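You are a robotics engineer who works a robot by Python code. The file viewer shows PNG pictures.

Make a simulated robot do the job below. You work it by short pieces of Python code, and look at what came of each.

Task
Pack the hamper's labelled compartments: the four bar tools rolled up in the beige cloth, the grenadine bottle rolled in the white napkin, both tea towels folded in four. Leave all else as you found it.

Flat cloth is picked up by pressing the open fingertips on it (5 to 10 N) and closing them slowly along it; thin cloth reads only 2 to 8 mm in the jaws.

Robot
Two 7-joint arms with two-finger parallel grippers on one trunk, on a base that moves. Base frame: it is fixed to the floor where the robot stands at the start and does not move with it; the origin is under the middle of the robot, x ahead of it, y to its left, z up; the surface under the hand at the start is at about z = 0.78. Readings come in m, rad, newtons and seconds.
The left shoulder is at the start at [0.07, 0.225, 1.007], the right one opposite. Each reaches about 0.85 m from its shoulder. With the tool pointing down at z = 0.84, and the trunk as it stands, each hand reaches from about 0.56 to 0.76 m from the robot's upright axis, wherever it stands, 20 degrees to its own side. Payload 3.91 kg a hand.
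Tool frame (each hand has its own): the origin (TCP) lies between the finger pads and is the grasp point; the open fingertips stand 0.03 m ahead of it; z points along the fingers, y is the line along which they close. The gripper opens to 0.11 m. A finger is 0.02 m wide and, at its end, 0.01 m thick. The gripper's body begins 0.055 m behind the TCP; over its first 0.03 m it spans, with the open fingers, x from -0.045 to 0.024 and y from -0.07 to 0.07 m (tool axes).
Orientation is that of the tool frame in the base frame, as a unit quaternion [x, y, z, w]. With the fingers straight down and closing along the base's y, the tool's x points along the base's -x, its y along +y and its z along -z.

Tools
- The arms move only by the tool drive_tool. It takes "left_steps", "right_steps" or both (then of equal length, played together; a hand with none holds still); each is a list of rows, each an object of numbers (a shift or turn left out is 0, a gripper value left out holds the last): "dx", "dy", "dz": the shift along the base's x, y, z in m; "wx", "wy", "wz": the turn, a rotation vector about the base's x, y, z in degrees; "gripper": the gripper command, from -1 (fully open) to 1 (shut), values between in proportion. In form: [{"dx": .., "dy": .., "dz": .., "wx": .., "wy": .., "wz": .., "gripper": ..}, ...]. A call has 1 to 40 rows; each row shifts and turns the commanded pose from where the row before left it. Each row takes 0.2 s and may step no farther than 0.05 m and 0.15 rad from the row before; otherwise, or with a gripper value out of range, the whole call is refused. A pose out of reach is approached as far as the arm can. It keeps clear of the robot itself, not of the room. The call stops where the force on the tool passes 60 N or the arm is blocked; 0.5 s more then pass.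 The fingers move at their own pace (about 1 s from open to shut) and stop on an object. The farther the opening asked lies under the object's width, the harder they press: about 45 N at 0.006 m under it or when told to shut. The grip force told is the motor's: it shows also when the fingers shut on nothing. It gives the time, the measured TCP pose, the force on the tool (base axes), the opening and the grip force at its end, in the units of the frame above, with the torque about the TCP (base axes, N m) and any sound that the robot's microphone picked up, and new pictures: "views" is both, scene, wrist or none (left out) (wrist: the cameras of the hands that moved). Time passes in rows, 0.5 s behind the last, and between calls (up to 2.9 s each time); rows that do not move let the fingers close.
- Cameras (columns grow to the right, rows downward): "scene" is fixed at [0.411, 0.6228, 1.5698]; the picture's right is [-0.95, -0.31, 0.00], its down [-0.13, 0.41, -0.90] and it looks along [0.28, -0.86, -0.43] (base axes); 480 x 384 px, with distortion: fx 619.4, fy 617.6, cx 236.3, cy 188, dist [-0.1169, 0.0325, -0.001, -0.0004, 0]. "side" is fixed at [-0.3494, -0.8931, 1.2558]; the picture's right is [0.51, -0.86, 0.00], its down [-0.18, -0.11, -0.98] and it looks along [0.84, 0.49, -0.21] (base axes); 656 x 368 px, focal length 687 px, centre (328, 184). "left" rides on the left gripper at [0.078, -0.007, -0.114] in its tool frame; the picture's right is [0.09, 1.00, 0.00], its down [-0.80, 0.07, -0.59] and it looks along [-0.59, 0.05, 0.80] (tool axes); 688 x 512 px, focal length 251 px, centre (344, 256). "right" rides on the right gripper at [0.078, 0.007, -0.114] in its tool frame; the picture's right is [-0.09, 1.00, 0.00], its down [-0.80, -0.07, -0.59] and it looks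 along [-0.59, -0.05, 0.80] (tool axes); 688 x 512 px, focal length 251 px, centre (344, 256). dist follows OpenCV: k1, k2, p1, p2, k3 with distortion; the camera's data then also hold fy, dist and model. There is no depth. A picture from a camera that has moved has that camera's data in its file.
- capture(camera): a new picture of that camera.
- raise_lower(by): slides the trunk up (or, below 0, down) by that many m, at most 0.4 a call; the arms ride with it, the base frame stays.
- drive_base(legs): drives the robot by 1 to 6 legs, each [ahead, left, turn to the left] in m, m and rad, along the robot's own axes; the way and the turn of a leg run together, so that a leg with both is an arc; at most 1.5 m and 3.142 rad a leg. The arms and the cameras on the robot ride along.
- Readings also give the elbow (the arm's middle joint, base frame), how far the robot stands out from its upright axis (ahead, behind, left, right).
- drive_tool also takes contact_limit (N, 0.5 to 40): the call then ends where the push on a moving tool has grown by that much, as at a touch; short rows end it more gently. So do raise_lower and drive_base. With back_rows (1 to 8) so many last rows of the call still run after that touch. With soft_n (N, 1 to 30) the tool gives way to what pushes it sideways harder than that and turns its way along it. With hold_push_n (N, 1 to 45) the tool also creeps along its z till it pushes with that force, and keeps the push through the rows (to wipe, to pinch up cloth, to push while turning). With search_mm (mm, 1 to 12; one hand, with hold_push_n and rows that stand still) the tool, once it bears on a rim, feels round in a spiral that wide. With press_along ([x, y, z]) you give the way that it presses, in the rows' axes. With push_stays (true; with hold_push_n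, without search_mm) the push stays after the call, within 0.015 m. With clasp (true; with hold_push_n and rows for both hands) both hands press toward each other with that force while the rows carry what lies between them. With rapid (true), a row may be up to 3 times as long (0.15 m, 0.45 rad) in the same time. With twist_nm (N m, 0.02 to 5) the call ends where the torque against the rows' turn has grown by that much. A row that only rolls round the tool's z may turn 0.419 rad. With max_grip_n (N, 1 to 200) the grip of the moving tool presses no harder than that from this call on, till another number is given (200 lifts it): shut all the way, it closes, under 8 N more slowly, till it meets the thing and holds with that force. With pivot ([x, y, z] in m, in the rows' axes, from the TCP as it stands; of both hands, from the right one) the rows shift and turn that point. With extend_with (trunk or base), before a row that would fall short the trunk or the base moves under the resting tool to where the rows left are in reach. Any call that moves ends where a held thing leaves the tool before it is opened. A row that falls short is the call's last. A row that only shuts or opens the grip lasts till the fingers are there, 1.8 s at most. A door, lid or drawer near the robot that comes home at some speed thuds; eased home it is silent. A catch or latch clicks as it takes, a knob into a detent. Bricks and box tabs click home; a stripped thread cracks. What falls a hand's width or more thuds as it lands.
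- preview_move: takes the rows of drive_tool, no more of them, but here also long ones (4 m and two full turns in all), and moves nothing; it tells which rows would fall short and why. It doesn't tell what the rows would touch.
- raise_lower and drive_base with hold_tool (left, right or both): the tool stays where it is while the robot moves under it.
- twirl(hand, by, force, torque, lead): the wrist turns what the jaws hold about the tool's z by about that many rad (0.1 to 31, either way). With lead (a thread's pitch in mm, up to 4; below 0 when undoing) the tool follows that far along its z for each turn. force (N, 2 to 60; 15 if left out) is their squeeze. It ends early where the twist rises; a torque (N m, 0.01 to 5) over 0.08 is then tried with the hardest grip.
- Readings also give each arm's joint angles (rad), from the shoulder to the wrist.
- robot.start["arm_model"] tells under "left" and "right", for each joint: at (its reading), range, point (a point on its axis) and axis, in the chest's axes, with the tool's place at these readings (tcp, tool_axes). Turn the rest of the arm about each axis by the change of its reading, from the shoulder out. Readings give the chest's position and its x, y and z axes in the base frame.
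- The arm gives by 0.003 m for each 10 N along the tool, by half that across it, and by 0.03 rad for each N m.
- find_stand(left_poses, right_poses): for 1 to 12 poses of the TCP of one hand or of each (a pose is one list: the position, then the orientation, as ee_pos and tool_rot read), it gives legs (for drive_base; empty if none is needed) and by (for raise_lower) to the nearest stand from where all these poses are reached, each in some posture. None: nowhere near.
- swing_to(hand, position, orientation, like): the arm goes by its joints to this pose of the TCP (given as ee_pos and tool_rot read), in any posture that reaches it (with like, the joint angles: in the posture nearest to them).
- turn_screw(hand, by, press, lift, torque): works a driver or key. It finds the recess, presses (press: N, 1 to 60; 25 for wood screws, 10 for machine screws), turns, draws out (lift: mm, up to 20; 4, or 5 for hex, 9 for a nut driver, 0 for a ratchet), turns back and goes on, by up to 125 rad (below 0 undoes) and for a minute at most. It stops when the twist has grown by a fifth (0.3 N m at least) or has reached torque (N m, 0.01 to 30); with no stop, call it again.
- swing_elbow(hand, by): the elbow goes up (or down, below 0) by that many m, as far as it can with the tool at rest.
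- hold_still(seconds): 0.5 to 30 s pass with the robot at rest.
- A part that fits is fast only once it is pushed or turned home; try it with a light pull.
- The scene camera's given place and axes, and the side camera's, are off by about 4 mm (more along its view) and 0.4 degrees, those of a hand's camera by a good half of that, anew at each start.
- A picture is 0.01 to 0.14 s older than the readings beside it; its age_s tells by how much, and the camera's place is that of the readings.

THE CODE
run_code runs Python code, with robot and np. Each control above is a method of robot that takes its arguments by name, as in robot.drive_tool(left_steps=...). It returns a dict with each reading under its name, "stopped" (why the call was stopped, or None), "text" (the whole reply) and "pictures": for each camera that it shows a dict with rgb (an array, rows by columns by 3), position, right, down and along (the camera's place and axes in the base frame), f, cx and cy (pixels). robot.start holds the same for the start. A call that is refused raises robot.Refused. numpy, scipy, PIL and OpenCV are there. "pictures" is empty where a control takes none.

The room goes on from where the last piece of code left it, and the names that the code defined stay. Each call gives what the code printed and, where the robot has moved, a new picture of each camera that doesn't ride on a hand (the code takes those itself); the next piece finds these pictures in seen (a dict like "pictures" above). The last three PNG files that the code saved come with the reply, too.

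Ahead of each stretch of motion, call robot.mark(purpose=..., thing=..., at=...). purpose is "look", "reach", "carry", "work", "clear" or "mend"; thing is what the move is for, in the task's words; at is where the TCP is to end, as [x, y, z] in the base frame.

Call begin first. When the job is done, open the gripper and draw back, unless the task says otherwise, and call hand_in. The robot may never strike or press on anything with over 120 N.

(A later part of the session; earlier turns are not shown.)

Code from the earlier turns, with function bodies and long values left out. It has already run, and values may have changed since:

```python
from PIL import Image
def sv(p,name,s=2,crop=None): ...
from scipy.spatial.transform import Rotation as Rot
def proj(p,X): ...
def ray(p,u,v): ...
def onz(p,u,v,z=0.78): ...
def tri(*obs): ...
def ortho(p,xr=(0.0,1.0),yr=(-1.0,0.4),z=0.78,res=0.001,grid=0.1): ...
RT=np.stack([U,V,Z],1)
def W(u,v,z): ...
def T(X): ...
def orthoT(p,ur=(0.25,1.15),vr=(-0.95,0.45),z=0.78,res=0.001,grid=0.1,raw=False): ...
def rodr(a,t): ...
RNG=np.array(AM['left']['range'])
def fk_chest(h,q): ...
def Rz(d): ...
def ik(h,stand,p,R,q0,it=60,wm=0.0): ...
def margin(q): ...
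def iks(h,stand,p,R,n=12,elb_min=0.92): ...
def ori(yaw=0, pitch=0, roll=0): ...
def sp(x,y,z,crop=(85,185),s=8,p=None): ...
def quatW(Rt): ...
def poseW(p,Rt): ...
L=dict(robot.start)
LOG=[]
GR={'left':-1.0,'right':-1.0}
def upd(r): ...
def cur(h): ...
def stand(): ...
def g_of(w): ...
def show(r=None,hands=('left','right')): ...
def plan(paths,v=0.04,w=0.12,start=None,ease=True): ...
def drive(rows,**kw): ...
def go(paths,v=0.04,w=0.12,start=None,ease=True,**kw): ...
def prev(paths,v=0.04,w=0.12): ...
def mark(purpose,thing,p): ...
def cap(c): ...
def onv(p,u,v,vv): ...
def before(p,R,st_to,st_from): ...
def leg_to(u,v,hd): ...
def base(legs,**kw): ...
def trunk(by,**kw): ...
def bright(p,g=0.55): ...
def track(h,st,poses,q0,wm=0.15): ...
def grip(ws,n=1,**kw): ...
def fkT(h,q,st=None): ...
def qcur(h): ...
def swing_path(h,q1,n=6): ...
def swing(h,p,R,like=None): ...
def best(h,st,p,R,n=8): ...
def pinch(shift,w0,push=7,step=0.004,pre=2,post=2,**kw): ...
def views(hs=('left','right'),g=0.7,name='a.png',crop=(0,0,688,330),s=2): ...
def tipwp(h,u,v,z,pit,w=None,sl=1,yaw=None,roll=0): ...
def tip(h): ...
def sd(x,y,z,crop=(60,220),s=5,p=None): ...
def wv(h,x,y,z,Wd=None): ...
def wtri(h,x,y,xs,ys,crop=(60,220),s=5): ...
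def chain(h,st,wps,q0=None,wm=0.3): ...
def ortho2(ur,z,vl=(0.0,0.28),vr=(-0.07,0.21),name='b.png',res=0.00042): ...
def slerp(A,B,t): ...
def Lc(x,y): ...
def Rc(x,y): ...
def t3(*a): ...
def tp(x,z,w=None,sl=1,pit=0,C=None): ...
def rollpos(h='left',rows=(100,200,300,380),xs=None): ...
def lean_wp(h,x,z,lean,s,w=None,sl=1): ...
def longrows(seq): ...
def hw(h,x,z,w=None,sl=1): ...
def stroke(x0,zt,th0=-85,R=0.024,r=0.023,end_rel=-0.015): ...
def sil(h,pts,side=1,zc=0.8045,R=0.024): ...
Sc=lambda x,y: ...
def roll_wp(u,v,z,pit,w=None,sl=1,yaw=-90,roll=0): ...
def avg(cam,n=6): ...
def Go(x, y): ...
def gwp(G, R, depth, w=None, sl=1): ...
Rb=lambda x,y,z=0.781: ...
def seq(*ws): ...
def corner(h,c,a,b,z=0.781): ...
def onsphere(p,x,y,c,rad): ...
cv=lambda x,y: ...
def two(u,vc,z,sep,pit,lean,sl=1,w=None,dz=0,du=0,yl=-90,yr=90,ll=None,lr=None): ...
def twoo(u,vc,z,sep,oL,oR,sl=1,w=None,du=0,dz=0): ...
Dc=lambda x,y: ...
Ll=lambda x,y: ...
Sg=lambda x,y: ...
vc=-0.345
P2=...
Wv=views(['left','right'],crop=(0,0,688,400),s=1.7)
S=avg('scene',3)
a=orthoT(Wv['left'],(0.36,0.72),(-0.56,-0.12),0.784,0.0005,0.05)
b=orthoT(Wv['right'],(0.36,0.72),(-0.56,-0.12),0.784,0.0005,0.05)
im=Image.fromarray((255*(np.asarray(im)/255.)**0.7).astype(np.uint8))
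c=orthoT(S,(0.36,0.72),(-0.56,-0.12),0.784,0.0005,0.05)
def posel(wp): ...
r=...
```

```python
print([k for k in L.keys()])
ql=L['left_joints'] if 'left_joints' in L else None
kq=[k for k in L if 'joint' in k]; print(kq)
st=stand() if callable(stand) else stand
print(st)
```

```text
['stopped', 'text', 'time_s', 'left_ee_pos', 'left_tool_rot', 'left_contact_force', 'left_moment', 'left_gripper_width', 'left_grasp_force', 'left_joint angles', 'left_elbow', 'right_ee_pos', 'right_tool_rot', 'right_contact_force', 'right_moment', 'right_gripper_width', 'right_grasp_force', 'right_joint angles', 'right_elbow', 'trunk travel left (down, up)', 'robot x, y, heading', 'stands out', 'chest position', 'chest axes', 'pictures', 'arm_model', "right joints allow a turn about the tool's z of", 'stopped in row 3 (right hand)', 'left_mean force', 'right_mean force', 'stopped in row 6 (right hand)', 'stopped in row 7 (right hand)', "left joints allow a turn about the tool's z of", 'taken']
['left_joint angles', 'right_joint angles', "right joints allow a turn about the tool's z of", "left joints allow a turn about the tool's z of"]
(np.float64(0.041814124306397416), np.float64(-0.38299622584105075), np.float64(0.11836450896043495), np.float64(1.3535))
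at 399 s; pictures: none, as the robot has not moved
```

```python
ql=L['left_joint angles']; qr=L['right_joint angles']
for du,dv in [(0,0),(0.04,0),(0.04,-0.04),(0.07,-0.04)]:
  for dz in [0,-0.05,-0.1,-0.15,-0.2]:
    s=(st[0]+du,st[1]+dv,0,st[3]+dz)
    wl=tipwp('left',0.437,-0.465,0.779,0,yaw=-45); wr=tipwp('right',0.668,-0.50,0.779,0,yaw=225)
    q1,e1,p1=ik('left',s,wl[0],wl[1],ql,wm=0.2); q2,e2,p2=ik('right',s,wr[0],wr[1],qr+np.array([0,0,0,0,0,0,-1.5]),wm=0.2)
    print(du,dv,dz,round(e1,4),q1.round(2),round(e2,4),q2.round(2))
print(RNG)
```

```text
0 0 0 0.0 [ 0.85 -0.1  -1.5   0.91 -1.18 -0.63  1.64] 0.0335 [ 1.22 -0.1  -2.54  0.41 -0.67  0.61 -1.33]
0 0 -0.05 0.0 [ 1.05 -0.07 -1.68  1.1  -1.26 -0.43  1.92] 0.0112 [ 1.3  -0.11 -2.54  0.43 -0.77  0.65 -1.39]
0 0 -0.1 0.0 [ 1.26 -0.07 -1.81  1.27 -1.27 -0.23  2.12] 0.0001 [ 1.36 -0.1  -2.34  0.39 -1.01  0.57 -1.61]
0 0 -0.15 0.0 [ 1.45 -0.07 -1.87  1.4  -1.26 -0.07  2.26] 0.0 [ 1.44  0.   -2.04  0.52 -1.21  0.33 -1.75]
0 0 -0.2 0.0 [ 1.62 -0.07 -1.9   1.51 -1.25  0.07  2.36] 0.0 [ 1.56  0.07 -2.03  0.69 -1.26  0.35 -1.69]
0.04 0 0 0.0 [ 0.81 -0.05 -1.54  1.07 -1.2  -0.68  1.76] 0.0002 [ 1.15 -0.14 -2.47  0.3  -0.8   0.56 -1.49]
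0.04 0 -0.05 0.0 [ 1.04 -0.04 -1.72  1.25 -1.27 -0.46  2.05] 0.0 [ 1.22  0.04 -1.84  0.5  -1.12  0.07 -1.83]
0.04 0 -0.1 0.0 [ 1.25 -0.05 -1.84  1.41 -1.28 -0.27  2.25] 0.0 [ 1.33  0.16 -1.84  0.76 -1.19  0.06 -1.71]
0.04 0 -0.15 0.0 [ 1.45 -0.06 -1.88  1.54 -1.26 -0.11  2.39] 0.0 [ 1.47  0.21 -1.91  0.93 -1.22  0.14 -1.6 ]
0.04 0 -0.2 0.0 [ 1.63 -0.06 -1.89  1.64 -1.25  0.04  2.49] 0.0 [ 1.61  0.24 -1.99  1.05 -1.23  0.24 -1.52]
0.04 -0.04 0 0.0 [ 0.85  0.08 -1.6   1.21 -1.2  -0.63  1.81] 0.0067 [ 1.16 -0.2  -2.54  0.33 -0.76  0.58 -1.36]
0.04 -0.04 -0.05 0.0 [ 1.07  0.08 -1.76  1.39 -1.25 -0.45  2.07] 0.0001 [ 1.23 -0.11 -2.03  0.38 -1.08  0.24 -1.72]
0.04 -0.04 -0.1 0.0 [ 1.28  0.07 -1.86  1.54 -1.25 -0.28  2.25] 0.0 [ 1.32  0.04 -1.85  0.65 -1.2   0.07 -1.69]
0.04 -0.04 -0.15 0.0 [ 1.47  0.06 -1.91  1.67 -1.24 -0.13  2.39] 0.0 [ 1.46  0.1  -1.91  0.84 -1.23  0.15 -1.57]
0.04 -0.04 -0.2 0.0 [ 1.64  0.06 -1.91  1.77 -1.23  0.01  2.48] 0.0 [ 1.6   0.13 -1.99  0.98 -1.24  0.26 -1.48]
0.07 -0.04 0 0.0 [ 0.82  0.1  -1.62  1.31 -1.21 -0.68  1.88] 0.0 [ 1.1  -0.08 -1.86  0.38 -1.05  0.04 -1.82]
0.07 -0.04 -0.05 0.0 [ 1.05  0.09 -1.78  1.48 -1.26 -0.49  2.15] 0.0 [ 1.2   0.09 -1.77  0.71 -1.15 -0.07 -1.71]
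0.07 -0.04 -0.1 0.0 [ 1.27  0.07 -1.88  1.63 -1.26 -0.32  2.34] 0.0 [ 1.33  0.16 -1.84  0.92 -1.19 -0.   -1.56]
0.07 -0.04 -0.15 0.0 [ 1.46  0.06 -1.91  1.76 -1.25 -0.16  2.48] 0.0 [ 1.48  0.2  -1.91  1.07 -1.21  0.1  -1.45]
0.07 -0.04 -0.2 0.0 [ 1.64  0.05 -1.91  1.86 -1.23 -0.02  2.57] 0.0 [ 1.63  0.22 -1.98  1.18 -1.22  0.2  -1.37]
[[-1.152  2.967]
 [-0.401  2.566]
 [-2.566  2.566]
 [ 0.035  2.513]
 [-1.466  1.466]
 [-2.007  2.007]
 [-3.002  3.002]]
at 399 s; pictures: none, as the robot has not moved
```

```python
P3={'left':[tipwp('left',0.43,-0.28,0.92,0,0.04,yaw=-100),tipwp('left',0.44,-0.462,0.965,0,0.04,yaw=-45)],
    'right':[tipwp('right',0.58,-0.50,0.92,0,0.04,yaw=180),tipwp('right',0.655,-0.50,0.965,0,0.04,yaw=225)]}
r=prev(P3)
```

```text
rows 17
every row is in reach
at 399 s; pictures: scene, side
```

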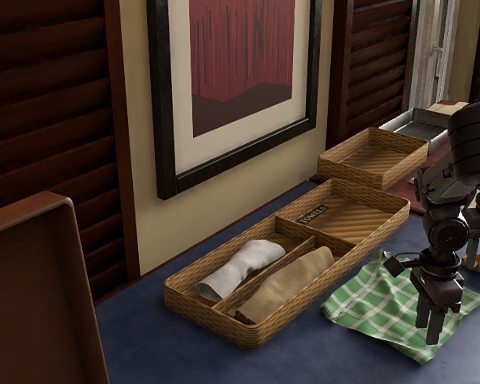

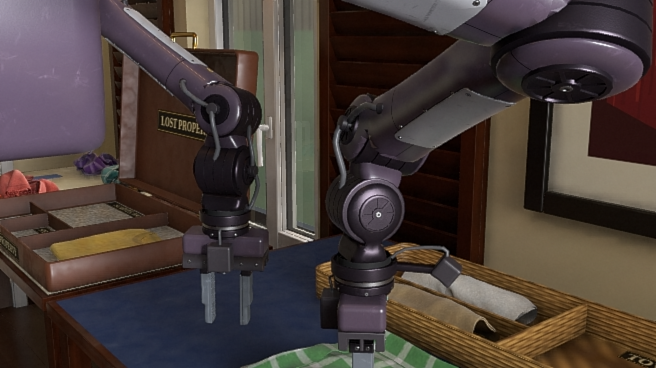

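```python
Wprev=Wv
mark('mend','green tea towel',(0.55,-0.48,0.865))
go(P3)
Wmid={h:cap(h) for h in ('left','right')}
trunk(-0.13)
Wv=views(['left','right'])
print(tip('left'),tip('right'))
```

```text
left p [ 0.44  -0.463  0.995] z [ 0.001 -0.004 -1.   ] y [ 0.705  0.709 -0.002] F [ 1.  -0.2  0.4] w 0.0385 g 0.0 q [ 1.59 -0.05 -1.93  1.51 -1.21  0.04  2.35] elb [ 0.405 -0.194  1.361]
right p [ 0.656 -0.5    0.996] z [-0.004 -0.005 -1.   ] y [ 0.707 -0.708  0.001] F [-0.5 -0.5 -0.4] w 0.0388 g 0.1 q [ 1.63  0.09 -2.21  0.87 -1.09  0.44 -1.49] elb [ 0.406 -0.622  1.367]
stand [ 0.043 -0.385  0.118  1.361] t 403.7
  >> left joints allow a turn about the tool's z of: [2.967, -0.698] | right joints allow a turn about the tool's z of: [4.887, -1.745]
left p [ 0.44  -0.463  0.866] z [ 0.001 -0.006 -1.   ] y [ 0.705  0.709 -0.004] F [-0.6 -0.4  0.8] w 0.0385 g 0.0 q [ 1.6  -0.05 -1.92  1.51 -1.21  0.04  2.35] elb [ 0.405 -0.193  1.23 ]
right p [ 0.655 -0.5    0.867] z [-0.004 -0.005 -1.   ] y [ 0.707 -0.708  0.001] F [-0.4  1.   0.5] w 0.0388 g 0.0 q [ 1.64  0.1  -2.22  0.88 -1.1   0.44 -1.49] elb [ 0.405 -0.623  1.237]
stand [ 0.042 -0.385  0.118  1.229] t 405.7
[ 0.44  -0.463  0.836] [ 0.655 -0.5    0.837]
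at 406 s; pictures: scene, side, a.png
```

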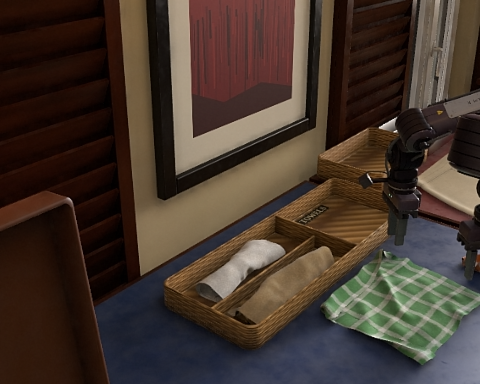

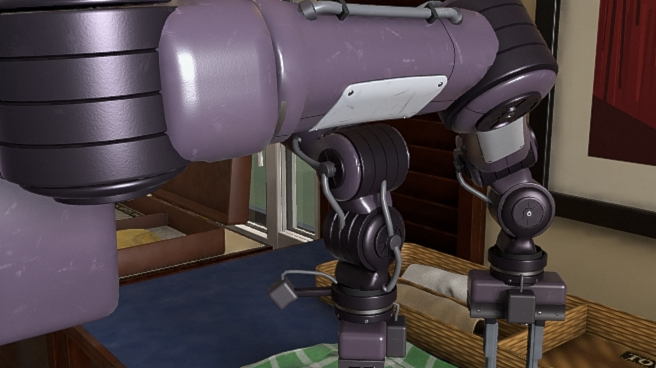

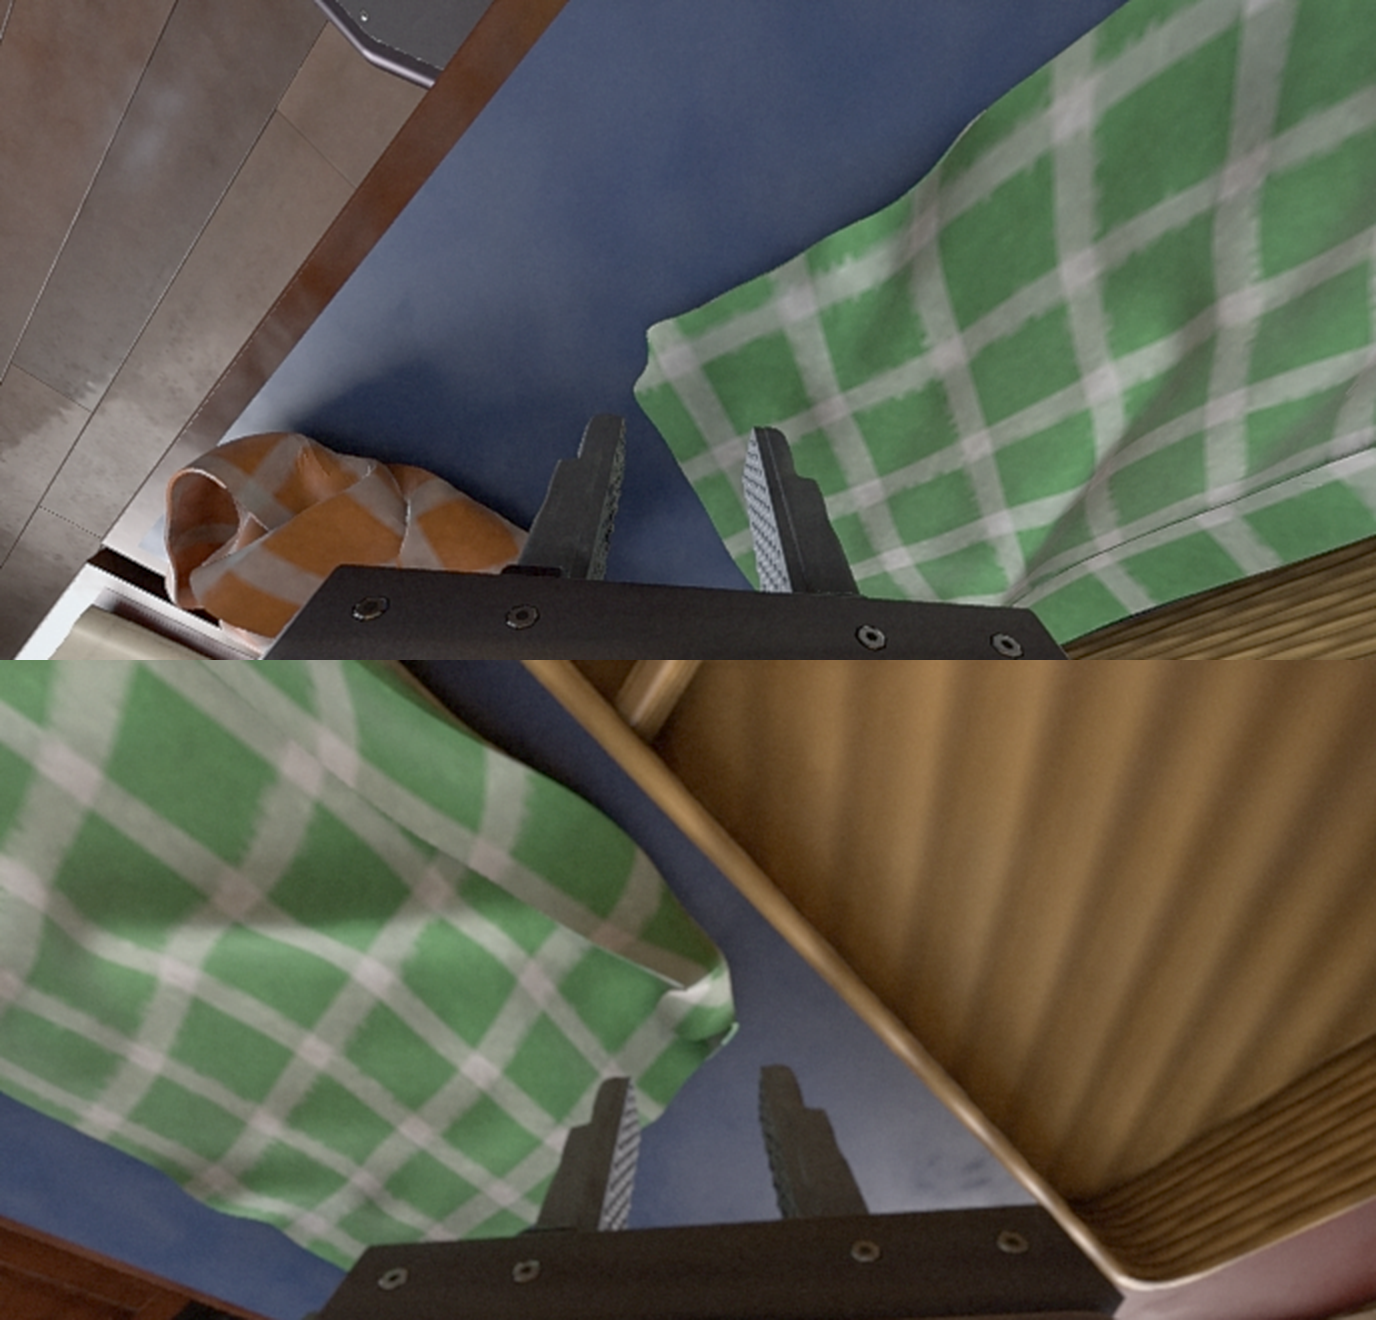

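```python
Rr=avg('right',3); Ll=avg('left',3)
a=Image.fromarray(bright(Rr,0.7)).crop((270,90,410,250)).resize((840,960),Image.LANCZOS)
b=Image.fromarray(bright(Ll,0.7)).crop((290,110,400,270)).resize((660,960),Image.LANCZOS)
im=Image.new('RGB',(1500,960)); im.paste(a,(0,0)); im.paste(b,(840,0)); im.save('z.png')
a=orthoT(Rr,(0.60,0.72),(-0.56,-0.42),0.785,0.0002,0.02); b=orthoT(Ll,(0.39,0.51),(-0.53,-0.39),0.782,0.0002,0.02)
im=Image.new('RGB',(a.width*2,a.height)); im.paste(a,(0,0)); im.paste(b,(a.width,0)); im.save('o.png')
S=avg('scene',4); sv(S,'s.png',8,crop=(350,235,430,295))
```

```text
at 406 s; pictures: z.png, o.png, s.png
```

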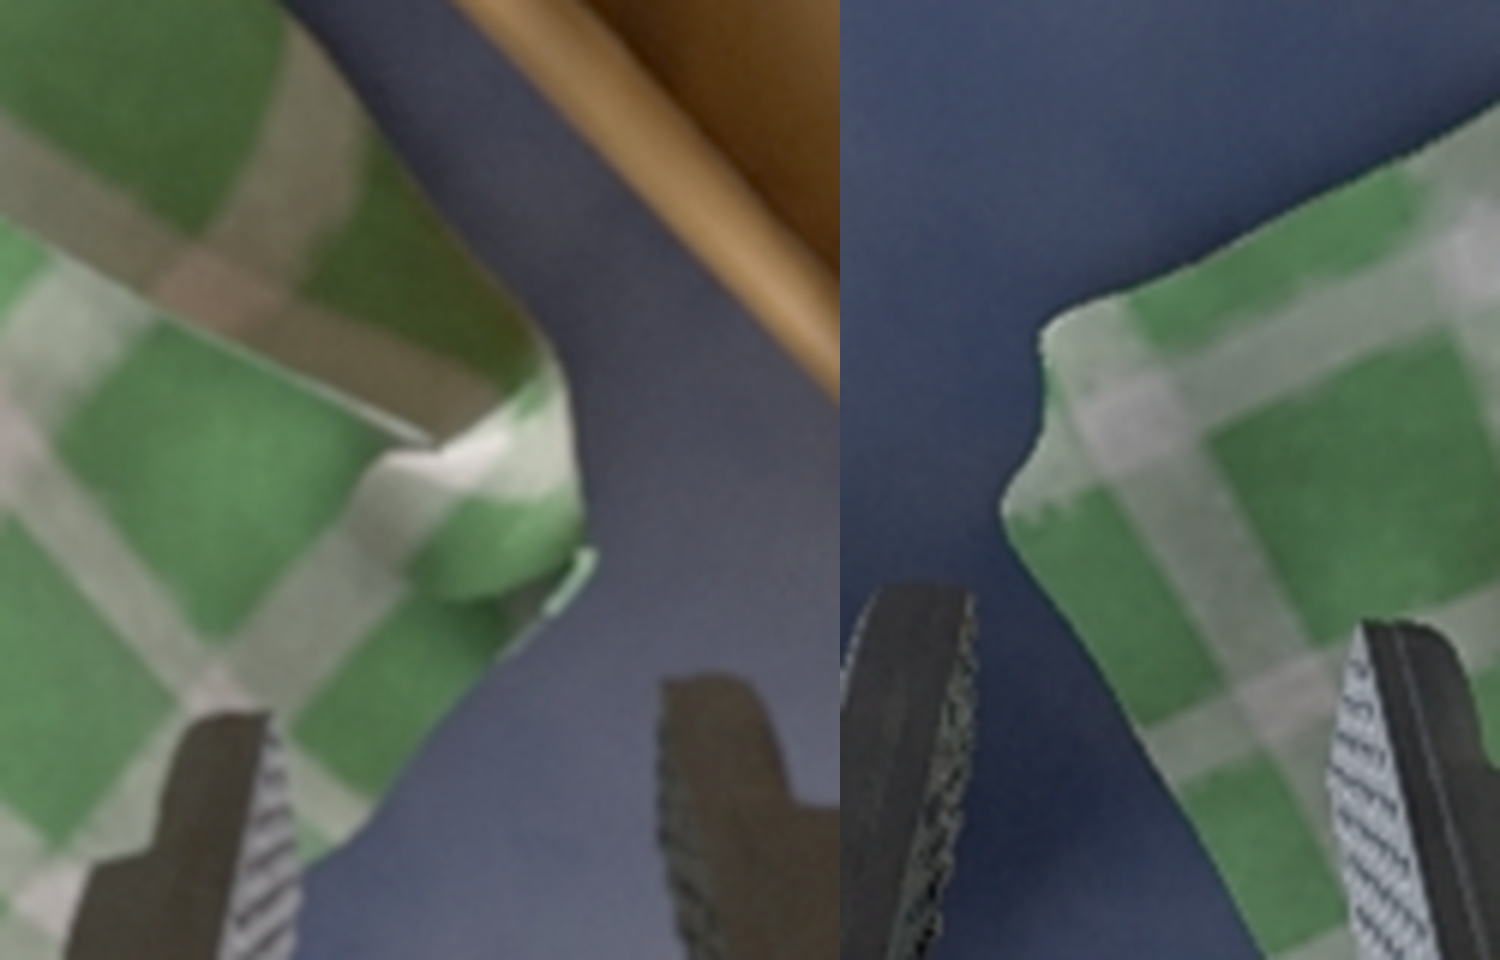

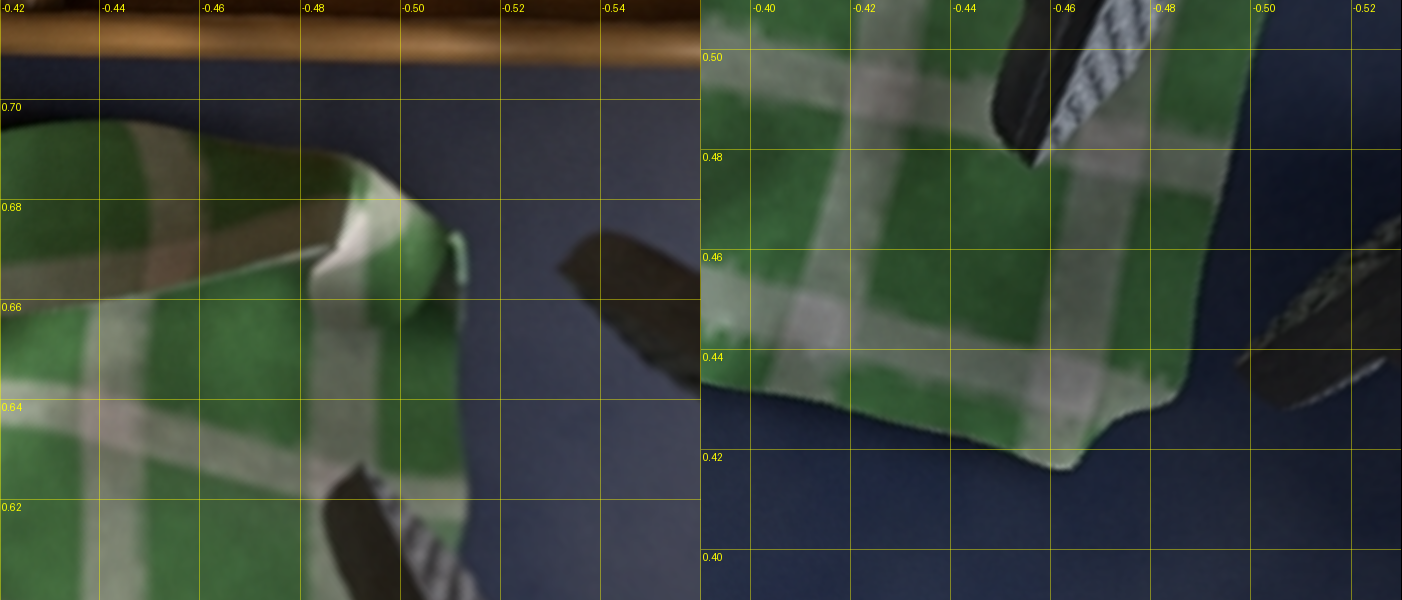

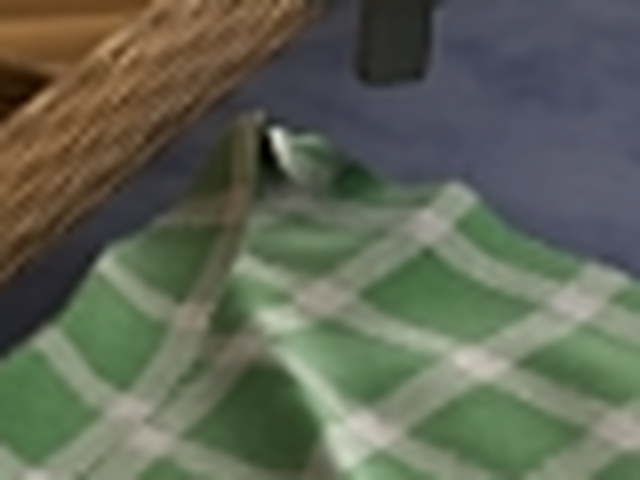

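```python
C=np.array([0.413,-0.482]); an=np.radians(32.6); dg=np.array([np.cos(an),np.sin(an)])
c=C+0.022*dg
P4={'left':[tipwp('left',c[0],c[1],0.80,0,0.04,yaw=-57.4),tipwp('left',c[0],c[1],0.7835,0,0.04,sl=2,yaw=-57.4)]}
r=prev(P4)
if 'fall short' not in r['text']:
    mark('reach','green tea towel',(c[0],c[1],0.81))
    go(P4)
    pinch({'left':[0,0,0]},0.04)
    Wl=views(['left'])
```

```text
rows 5
every row is in reach
left p [ 0.432 -0.47   0.812] z [ 0.001  0.004 -1.   ] y [0.845 0.535 0.003] F [0.1 0.7 2.1] w 0.0385 g 0.1 q [ 1.52 -0.12 -2.03  1.42 -1.12  0.01  2.13] elb [ 0.401 -0.214  1.204]
stand [ 0.042 -0.385  0.118  1.229] t 407.1
  >> left joints allow a turn about the tool's z of: [2.094, -1.047]
left p [ 0.432 -0.47   0.812] z [ 0.008  0.006 -1.   ] y [0.843 0.537 0.01 ] F [1.5 0.6 6.6] w 0.0028 g 7.6 q [ 1.51 -0.12 -2.03  1.42 -1.12 -0.    2.13] elb [ 0.401 -0.214  1.203]
stand [ 0.042 -0.385  0.118  1.229] t 415.5
  >> left joints allow a turn about the tool's z of: [2.094, -1.047]
at 416 s; pictures: scene, side, a.png
```

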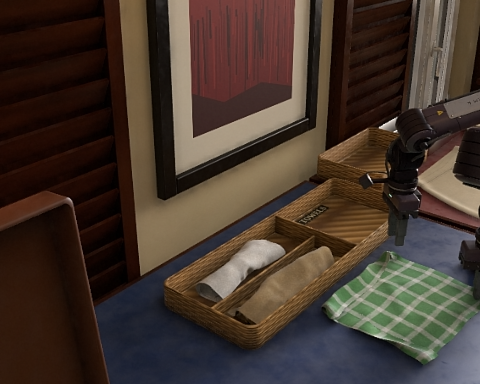

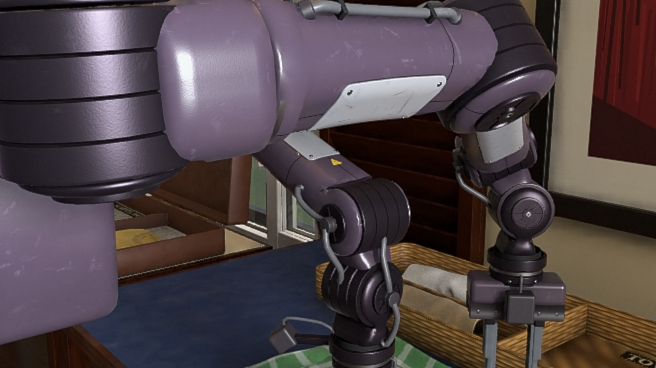

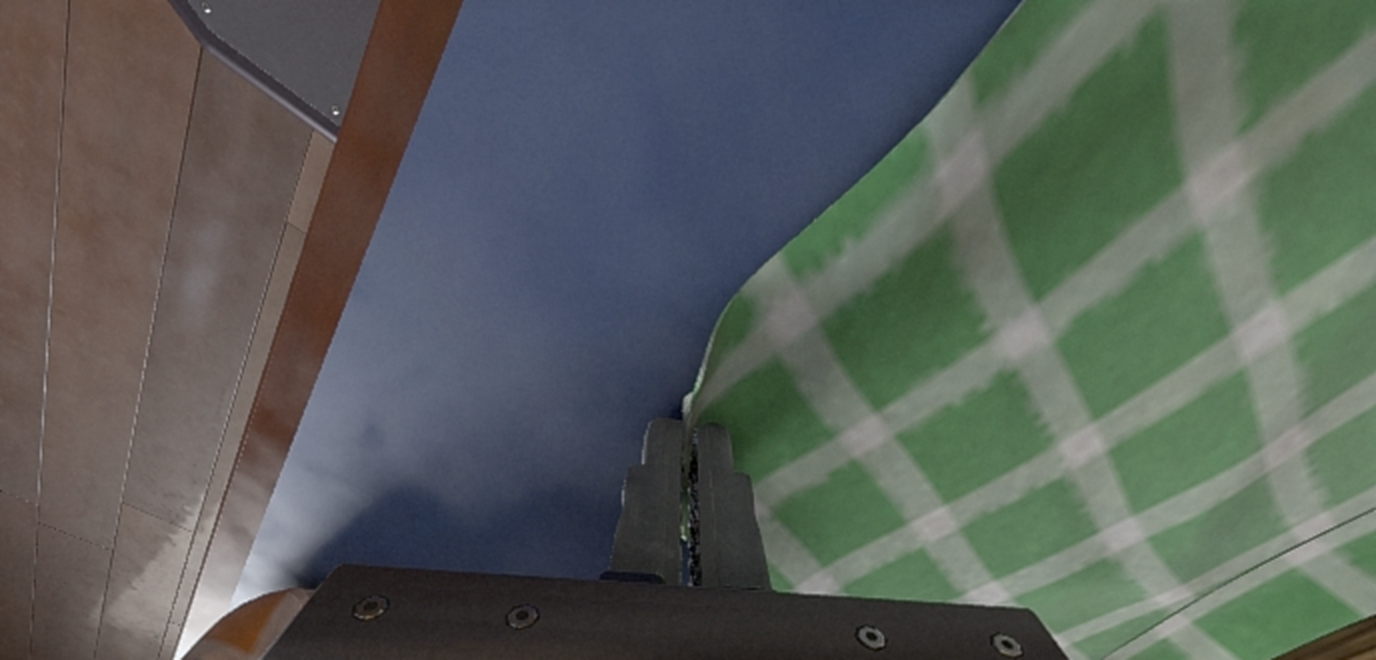

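```python
mark('mend','green tea towel',(0.52,-0.2,1.19))
trunk(0.13)
P5={'left':[tipwp('left',0.47,-0.33,1.03,12,None,yaw=-70,roll=-8),tipwp('left',0.52,-0.20,1.16,28,None,yaw=-85,roll=-15)],
    'right':[tipwp('right',0.61,-0.50,0.97,0,0.05,yaw=160,roll=15),tipwp('right',0.53,-0.43,0.93,10,0.06,yaw=90,roll=48)]}
r=prev(P5)
```

```text
left p [ 0.431 -0.471  0.938] z [ 0.004  0.005 -1.   ] y [0.843 0.537 0.006] F [ 1.  -0.3  1.1] w 0.0028 g 7.0 q [ 1.5  -0.13 -2.03  1.41 -1.12 -0.01  2.12] elb [ 0.401 -0.216  1.331]
right p [ 0.656 -0.5    0.995] z [-0.004 -0.005 -1.   ] y [ 0.707 -0.708  0.001] F [-0.7  0.1  1. ] w 0.0388 g 0.0 q [ 1.63  0.1  -2.21  0.87 -1.1   0.44 -1.5 ] elb [ 0.406 -0.623  1.366]
stand [ 0.043 -0.385  0.118  1.36 ] t 417.9
rows 24
every row is in reach
at 418 s; pictures: scene, side
```

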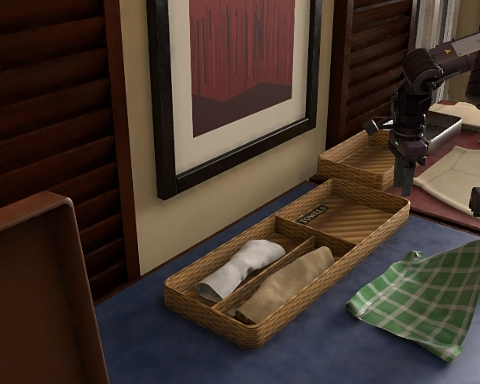

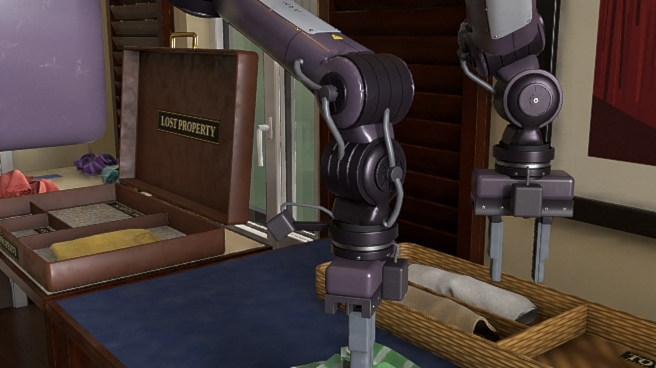

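```python
print(GR, g_of(0.0))
```

```text
{'left': 1.0, 'right': 0.2727272727272727} 1.0
at 418 s; pictures: none, as the robot has not moved
```

```python
print(LOG[-1]); print(L['text'])
import re
k=[(i,re.findall(r'left_gripper_width[^\n]*|left_grasp_force[^\n]*',t)) for i,t in enumerate(LOG)][-40:]
for x in k: print(x)
```

```text
time_s: 415.5
left_ee_pos: [0.2454, -0.5891, 0.812]
left_tool_rot: [0.626, 0.78, 0.004, 0.003]
left_contact_force: [1.6, 0.1, 6.6]
left_mean force: [1.74, 0.85, 6.58]
left_moment: [-0.09, -0.15, -0.06]
left_gripper_width: 0.0028
left_grasp_force: 7.6
left_joint angles: [1.513, -0.122, -2.026, 1.419, -1.124, -0.005, 2.128]
left_elbow: [0.304, -0.338, 1.203]
right_ee_pos: [0.4443, -0.6941, 0.8658]
right_tool_rot: [0.976, 0.216, -0.003, 0.001]
right_contact_force: [-0.8, 0.5, 0.7]
right_mean force: [-0.22, 0.84, 0.59]
right_moment: [-0.16, -0.01, 0.38]
right_gripper_width: 0.0388
right_grasp_force: 0.0
right_joint angles: [1.635, 0.094, -2.218, 0.876, -1.094, 0.443, -1.491]
right_elbow: [0.169, -0.723, 1.237]
left joints allow a turn about the tool's z of: [2.094, -1.047]
trunk travel left (down, up): [-0.726, 0.214]
robot x, y, heading: [-0.1003, -0.3721, -0.347]
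stands out: [0.7, 0.26, 0.29, 0.32]
chest position: [-0.0923, -0.3756, 1.2289]
chest axes: [[0.9389, -0.3442, -0.0046], [0.3442, 0.9389, 0.0006], [0.0041, -0.0021, 1.0]]
time_s: 417.9
left_ee_pos: [0.2443, -0.5897, 0.9379]
left_tool_rot: [0.626, 0.78, 0.003, 0.001]
left_contact_force: [0.8, -0.6, 1.1]
left_moment: [-0.15, 0.12, 0.05]
left_gripper_width: 0.0028
left_grasp_force: 7.0
left_joint angles: [1.503, -0.127, -2.033, 1.41, -1.117, -0.007, 2.124]
left_elbow: [0.303, -0.34, 1.331]
right_ee_pos: [0.4449, -0.6946, 0.9947]
right_tool_rot: [0.976, 0.216, -0.003, 0.001]
right_contact_force: [-0.6, 0.3, 1.0]
right_moment: [-0.31, -0.31, 0.36]
right_gripper_width: 0.0388
right_grasp_force: 0.0
right_joint angles: [1.628, 0.096, -2.211, 0.871, -1.098, 0.436, -1.496]
right_elbow: [0.169, -0.724, 1.366]
trunk travel left (down, up): [-0.856, 0.084]
robot x, y, heading: [-0.1003, -0.372, -0.347]
stands out: [0.71, 0.26, 0.28, 0.32]
chest position: [-0.0913, -0.3764, 1.3603]
chest axes: [[0.9389, -0.3442, -0.0051], [0.3442, 0.9389, 0.0009], [0.0045, -0.0026, 1.0]]
(82, ['left_gripper_width: 0.0675', 'left_grasp_force: 0.0'])
(83, ['left_gripper_width: 0.0707', 'left_grasp_force: 0.1'])
(84, ['left_gripper_width: 0.0648', 'left_grasp_force: 0.1'])
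(85, ['left_gripper_width: 0.0648', 'left_grasp_force: 0.1'])
(86, ['left_gripper_width: 0.0032', 'left_grasp_force: 44.7'])
(87, ['left_gripper_width: 0.0032', 'left_grasp_force: 45.3'])
(88, ['left_gripper_width: 0.0032', 'left_grasp_force: 44.9'])
(89, ['left_gripper_width: 0.0032', 'left_grasp_force: 44.9'])
(90, ['left_gripper_width: 0.0032', 'left_grasp_force: 44.9'])
(91, ['left_gripper_width: 0.0032', 'left_grasp_force: 44.7'])
(92, ['left_gripper_width: 0.0032', 'left_grasp_force: 44.9'])
(93, ['left_gripper_width: 0.0399', 'left_grasp_force: 0.0'])
(94, ['left_gripper_width: 0.0311', 'left_grasp_force: 0.1'])
(95, ['left_gripper_width: 0.0311', 'left_grasp_force: 0.1'])
(96, ['left_gripper_width: 0.0', 'left_grasp_force: 34.5'])
(97, ['left_gripper_width: 0.0451', 'left_grasp_force: 0.0'])
(98, ['left_gripper_width: 0.0451', 'left_grasp_force: 0.0'])
(99, ['left_gripper_width: 0.0451', 'left_grasp_force: 0.0'])
(100, ['left_gripper_width: 0.0021', 'left_grasp_force: 44.9'])
(101, ['left_gripper_width: 0.0018', 'left_grasp_force: 45.4'])
(102, ['left_gripper_width: 0.0018', 'left_grasp_force: 45.0'])
(103, ['left_gripper_width: 0.0018', 'left_grasp_force: 44.7'])
(104, ['left_gripper_width: 0.0018', 'left_grasp_force: 45.3'])
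(105, ['left_gripper_width: 0.0018', 'left_grasp_force: 44.9'])
(106, ['left_gripper_width: 0.0018', 'left_grasp_force: 44.8'])
(107, ['left_gripper_width: 0.0018', 'left_grasp_force: 45.2'])
(108, ['left_gripper_width: 0.0018', 'left_grasp_force: 45.5'])
(109, ['left_gripper_width: 0.0018', 'left_grasp_force: 44.5'])
(110, ['left_gripper_width: 0.0018', 'left_grasp_force: 45.0'])
(111, ['left_gripper_width: 0.0018', 'left_grasp_force: 45.0'])
(112, ['left_gripper_width: 0.0018', 'left_grasp_force: 44.7'])
(113, ['left_gripper_width: 0.0018', 'left_grasp_force: 45.1'])
(114, ['left_gripper_width: 0.0018', 'left_grasp_force: 44.9'])
(115, ['left_gripper_width: 0.0018', 'left_grasp_force: 45.0'])
(116, ['left_gripper_width: 0.0018', 'left_grasp_force: 45.2'])
(117, ['left_gripper_width: 0.0234', 'left_grasp_force: 0.1'])
(118, ['left_gripper_width: 0.0385', 'left_grasp_force: 0.1'])
(119, ['left_gripper_width: 0.0385', 'left_grasp_force: 0.0'])
(120, ['left_gripper_width: 0.0385', 'left_grasp_force: 0.1'])
(121, ['left_gripper_width: 0.0028', 'left_grasp_force: 7.6'])
at 418 s; pictures: none, as the robot has not moved
```

```python
rows,_=plan(P5,0.04,0.12); rows['left'][0]['gripper']=1.0
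r=drive(rows,max_grip_n=200); show(r,('left','right'))
Wv=views(['left','right'],crop=(0,0,688,400),s=1.7)
S=avg('scene',3); Dd=avg('side',3); sv(S,'s.png',3,crop=(280,100,480,384)); sv(Dd,'d.png',2)
```

```text
left p [ 0.506 -0.192  1.186] z [ 0.466 -0.223 -0.856] y [0.881 0.208 0.425] F [-1.7  0.  -1.7] w 0.0028 g 7.0 q [ 2.16  1.16 -2.03  2.27 -1.06 -0.1   1.26] elb [0.226 0.108 1.432]
right p [ 0.525 -0.451  0.95 ] z [ 0.174  0.725 -0.666] y [-0.985  0.127 -0.119] F [-2.4 -0.1 -0.3] w 0.0588 g 0.0 q [ 0.85  0.84 -1.34  1.62 -0.62  0.11  0.6 ] elb [ 0.269 -0.82   1.223]
stand [ 0.041 -0.383  0.118  1.362] t 424.2
  >> left joints allow a turn about the tool's z of: [4.363, -1.745] | right joints allow a turn about the tool's z of: [2.967, -4.189]
at 425 s; pictures: scene, side, a.png, s.png, d.png
```

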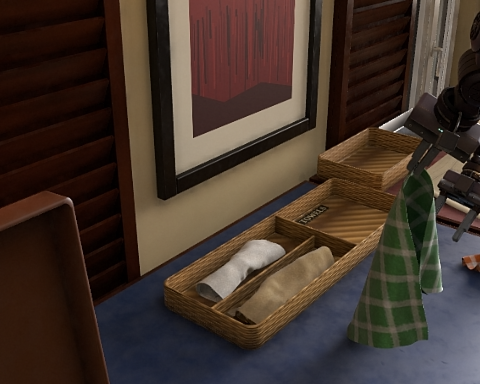

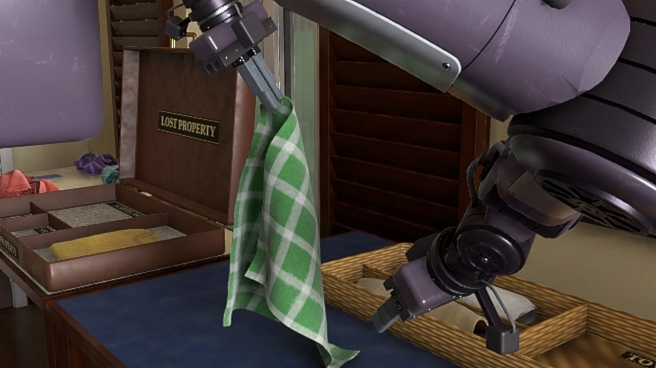

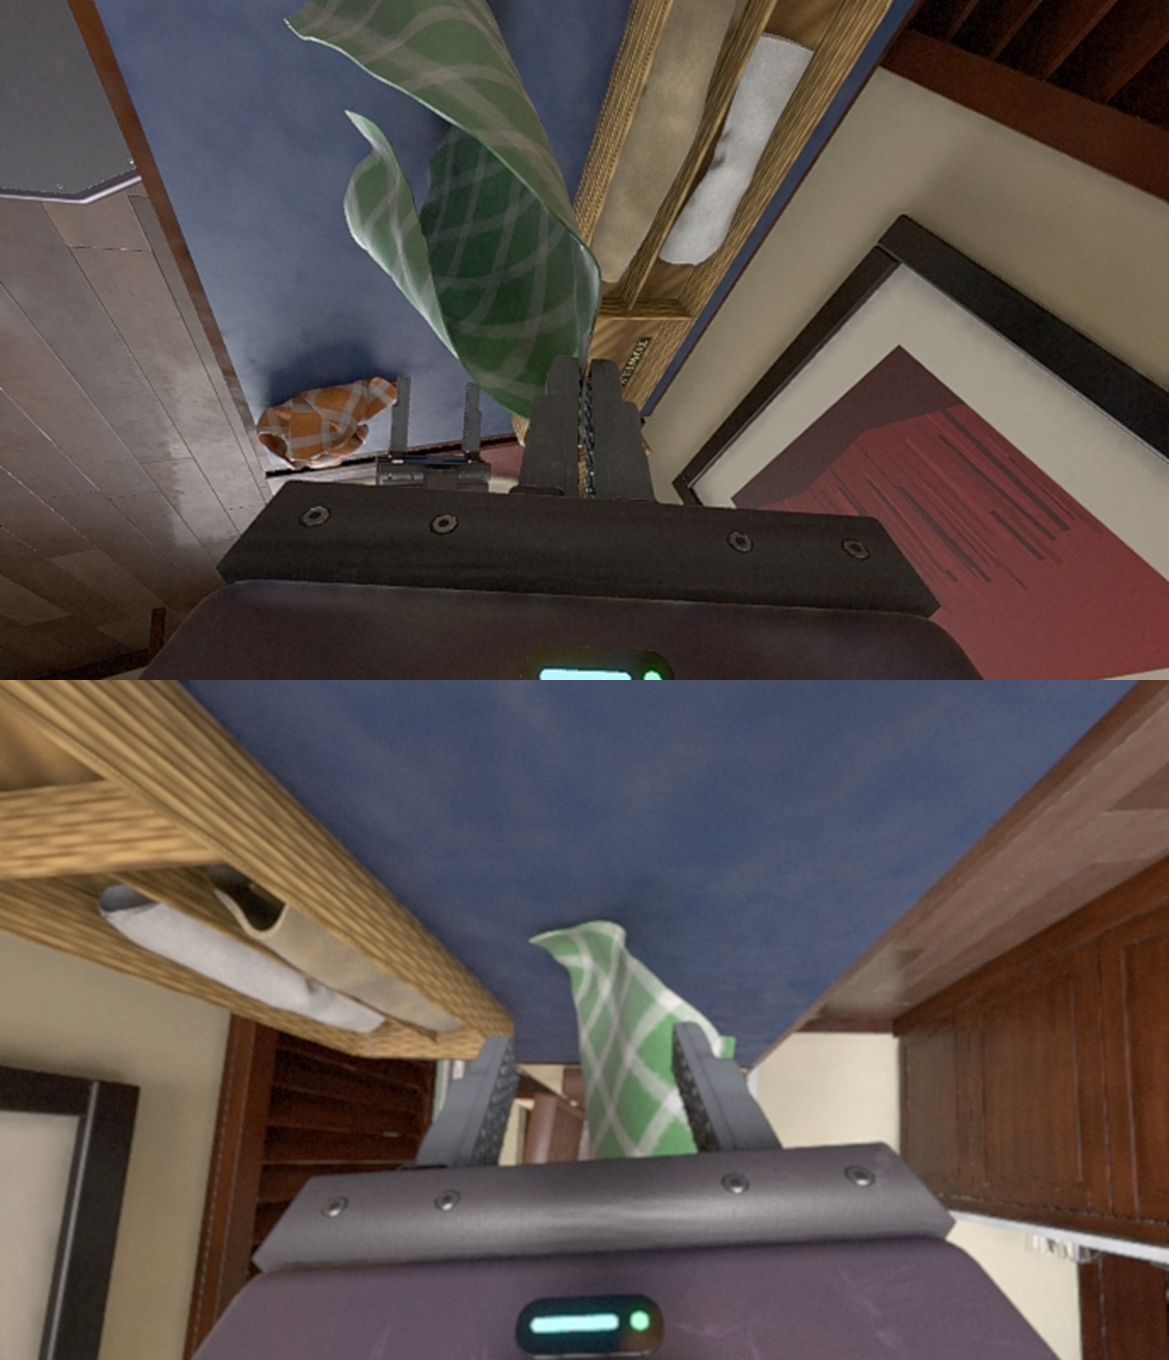

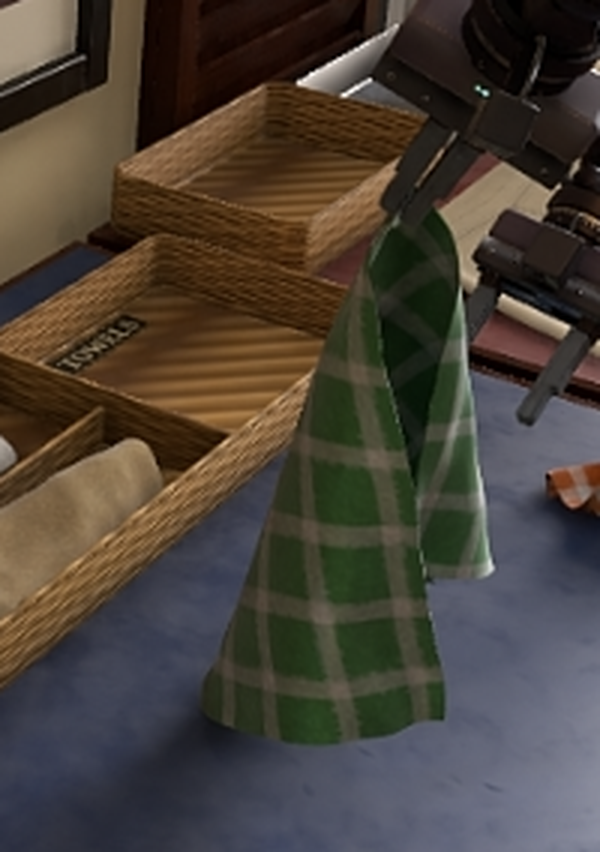

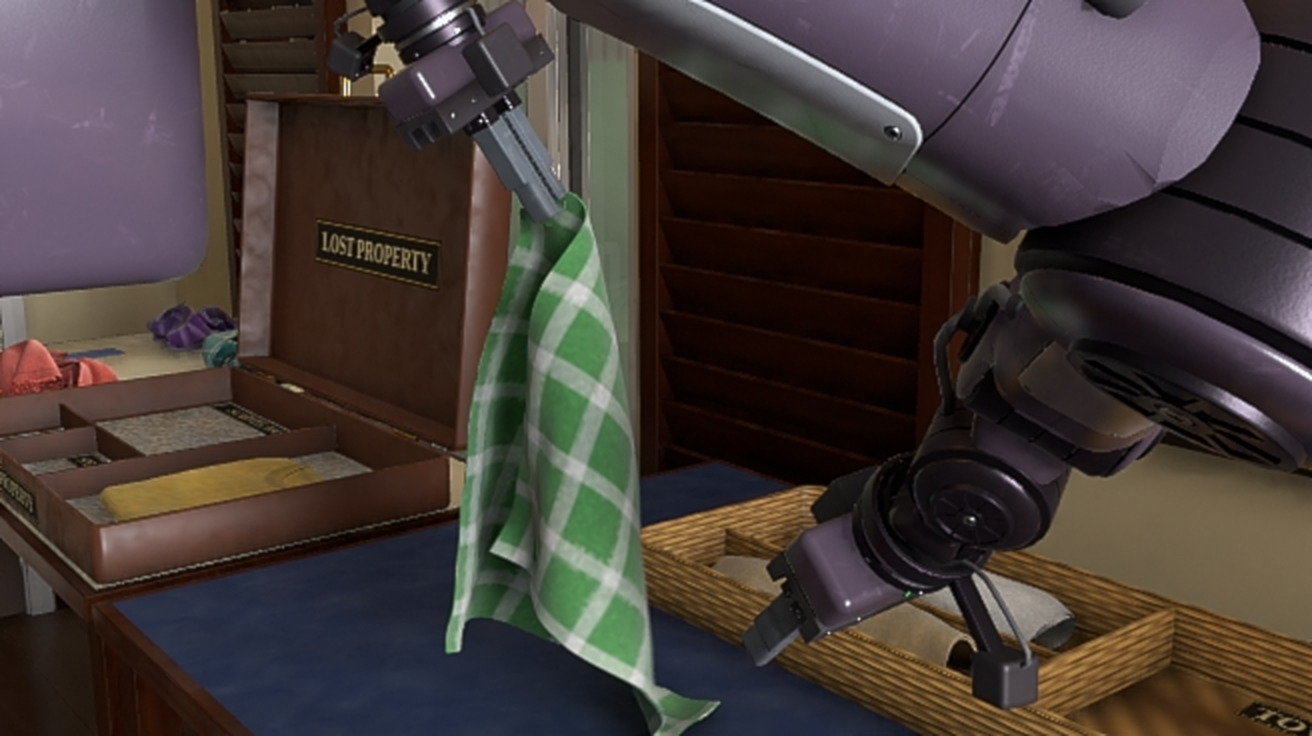

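```python
Lw=Wv['left']; Rw=Wv['right']
print('B',t3((Lw,347/1.7,112/1.7),(Dd,490/2,550/2)))
print('E',t3((Lw,287/1.7,22/1.7),(Dd,448/2,652/2),(S,280+443/3,100+718/3)))
print('E',t3((Lw,287/1.7,22/1.7),(Rw,731/1.7,(1057-680)/1.7)))
print('D',t3((Rw,529/1.7,(940-680)/1.7),(Dd,719/2,702/2)))
a=Image.fromarray(bright(Lw,0.7)).crop((150,0,370,260)).resize((880,1040),Image.LANCZOS)
b=Image.fromarray(bright(Dd,0.7)).crop((210,190,340,368)).resize((759,1040),Image.LANCZOS)
im=Image.new('RGB',(1639,1040)); im.paste(a,(0,0)); im.paste(b,(880,0)); im.save('z.png')
```

```text
B (array([ 0.462, -0.199,  0.933]), array([0.004, 0.004]))
E (array([ 0.441, -0.178,  0.855]), array([0.006, 0.006, 0.005]))
E (array([ 0.443, -0.181,  0.87 ]), array([0.001, 0.001]))
D (array([ 0.62 , -0.255,  0.79 ]), array([0.001, 0.001]))
at 425 s; pictures: z.png
```

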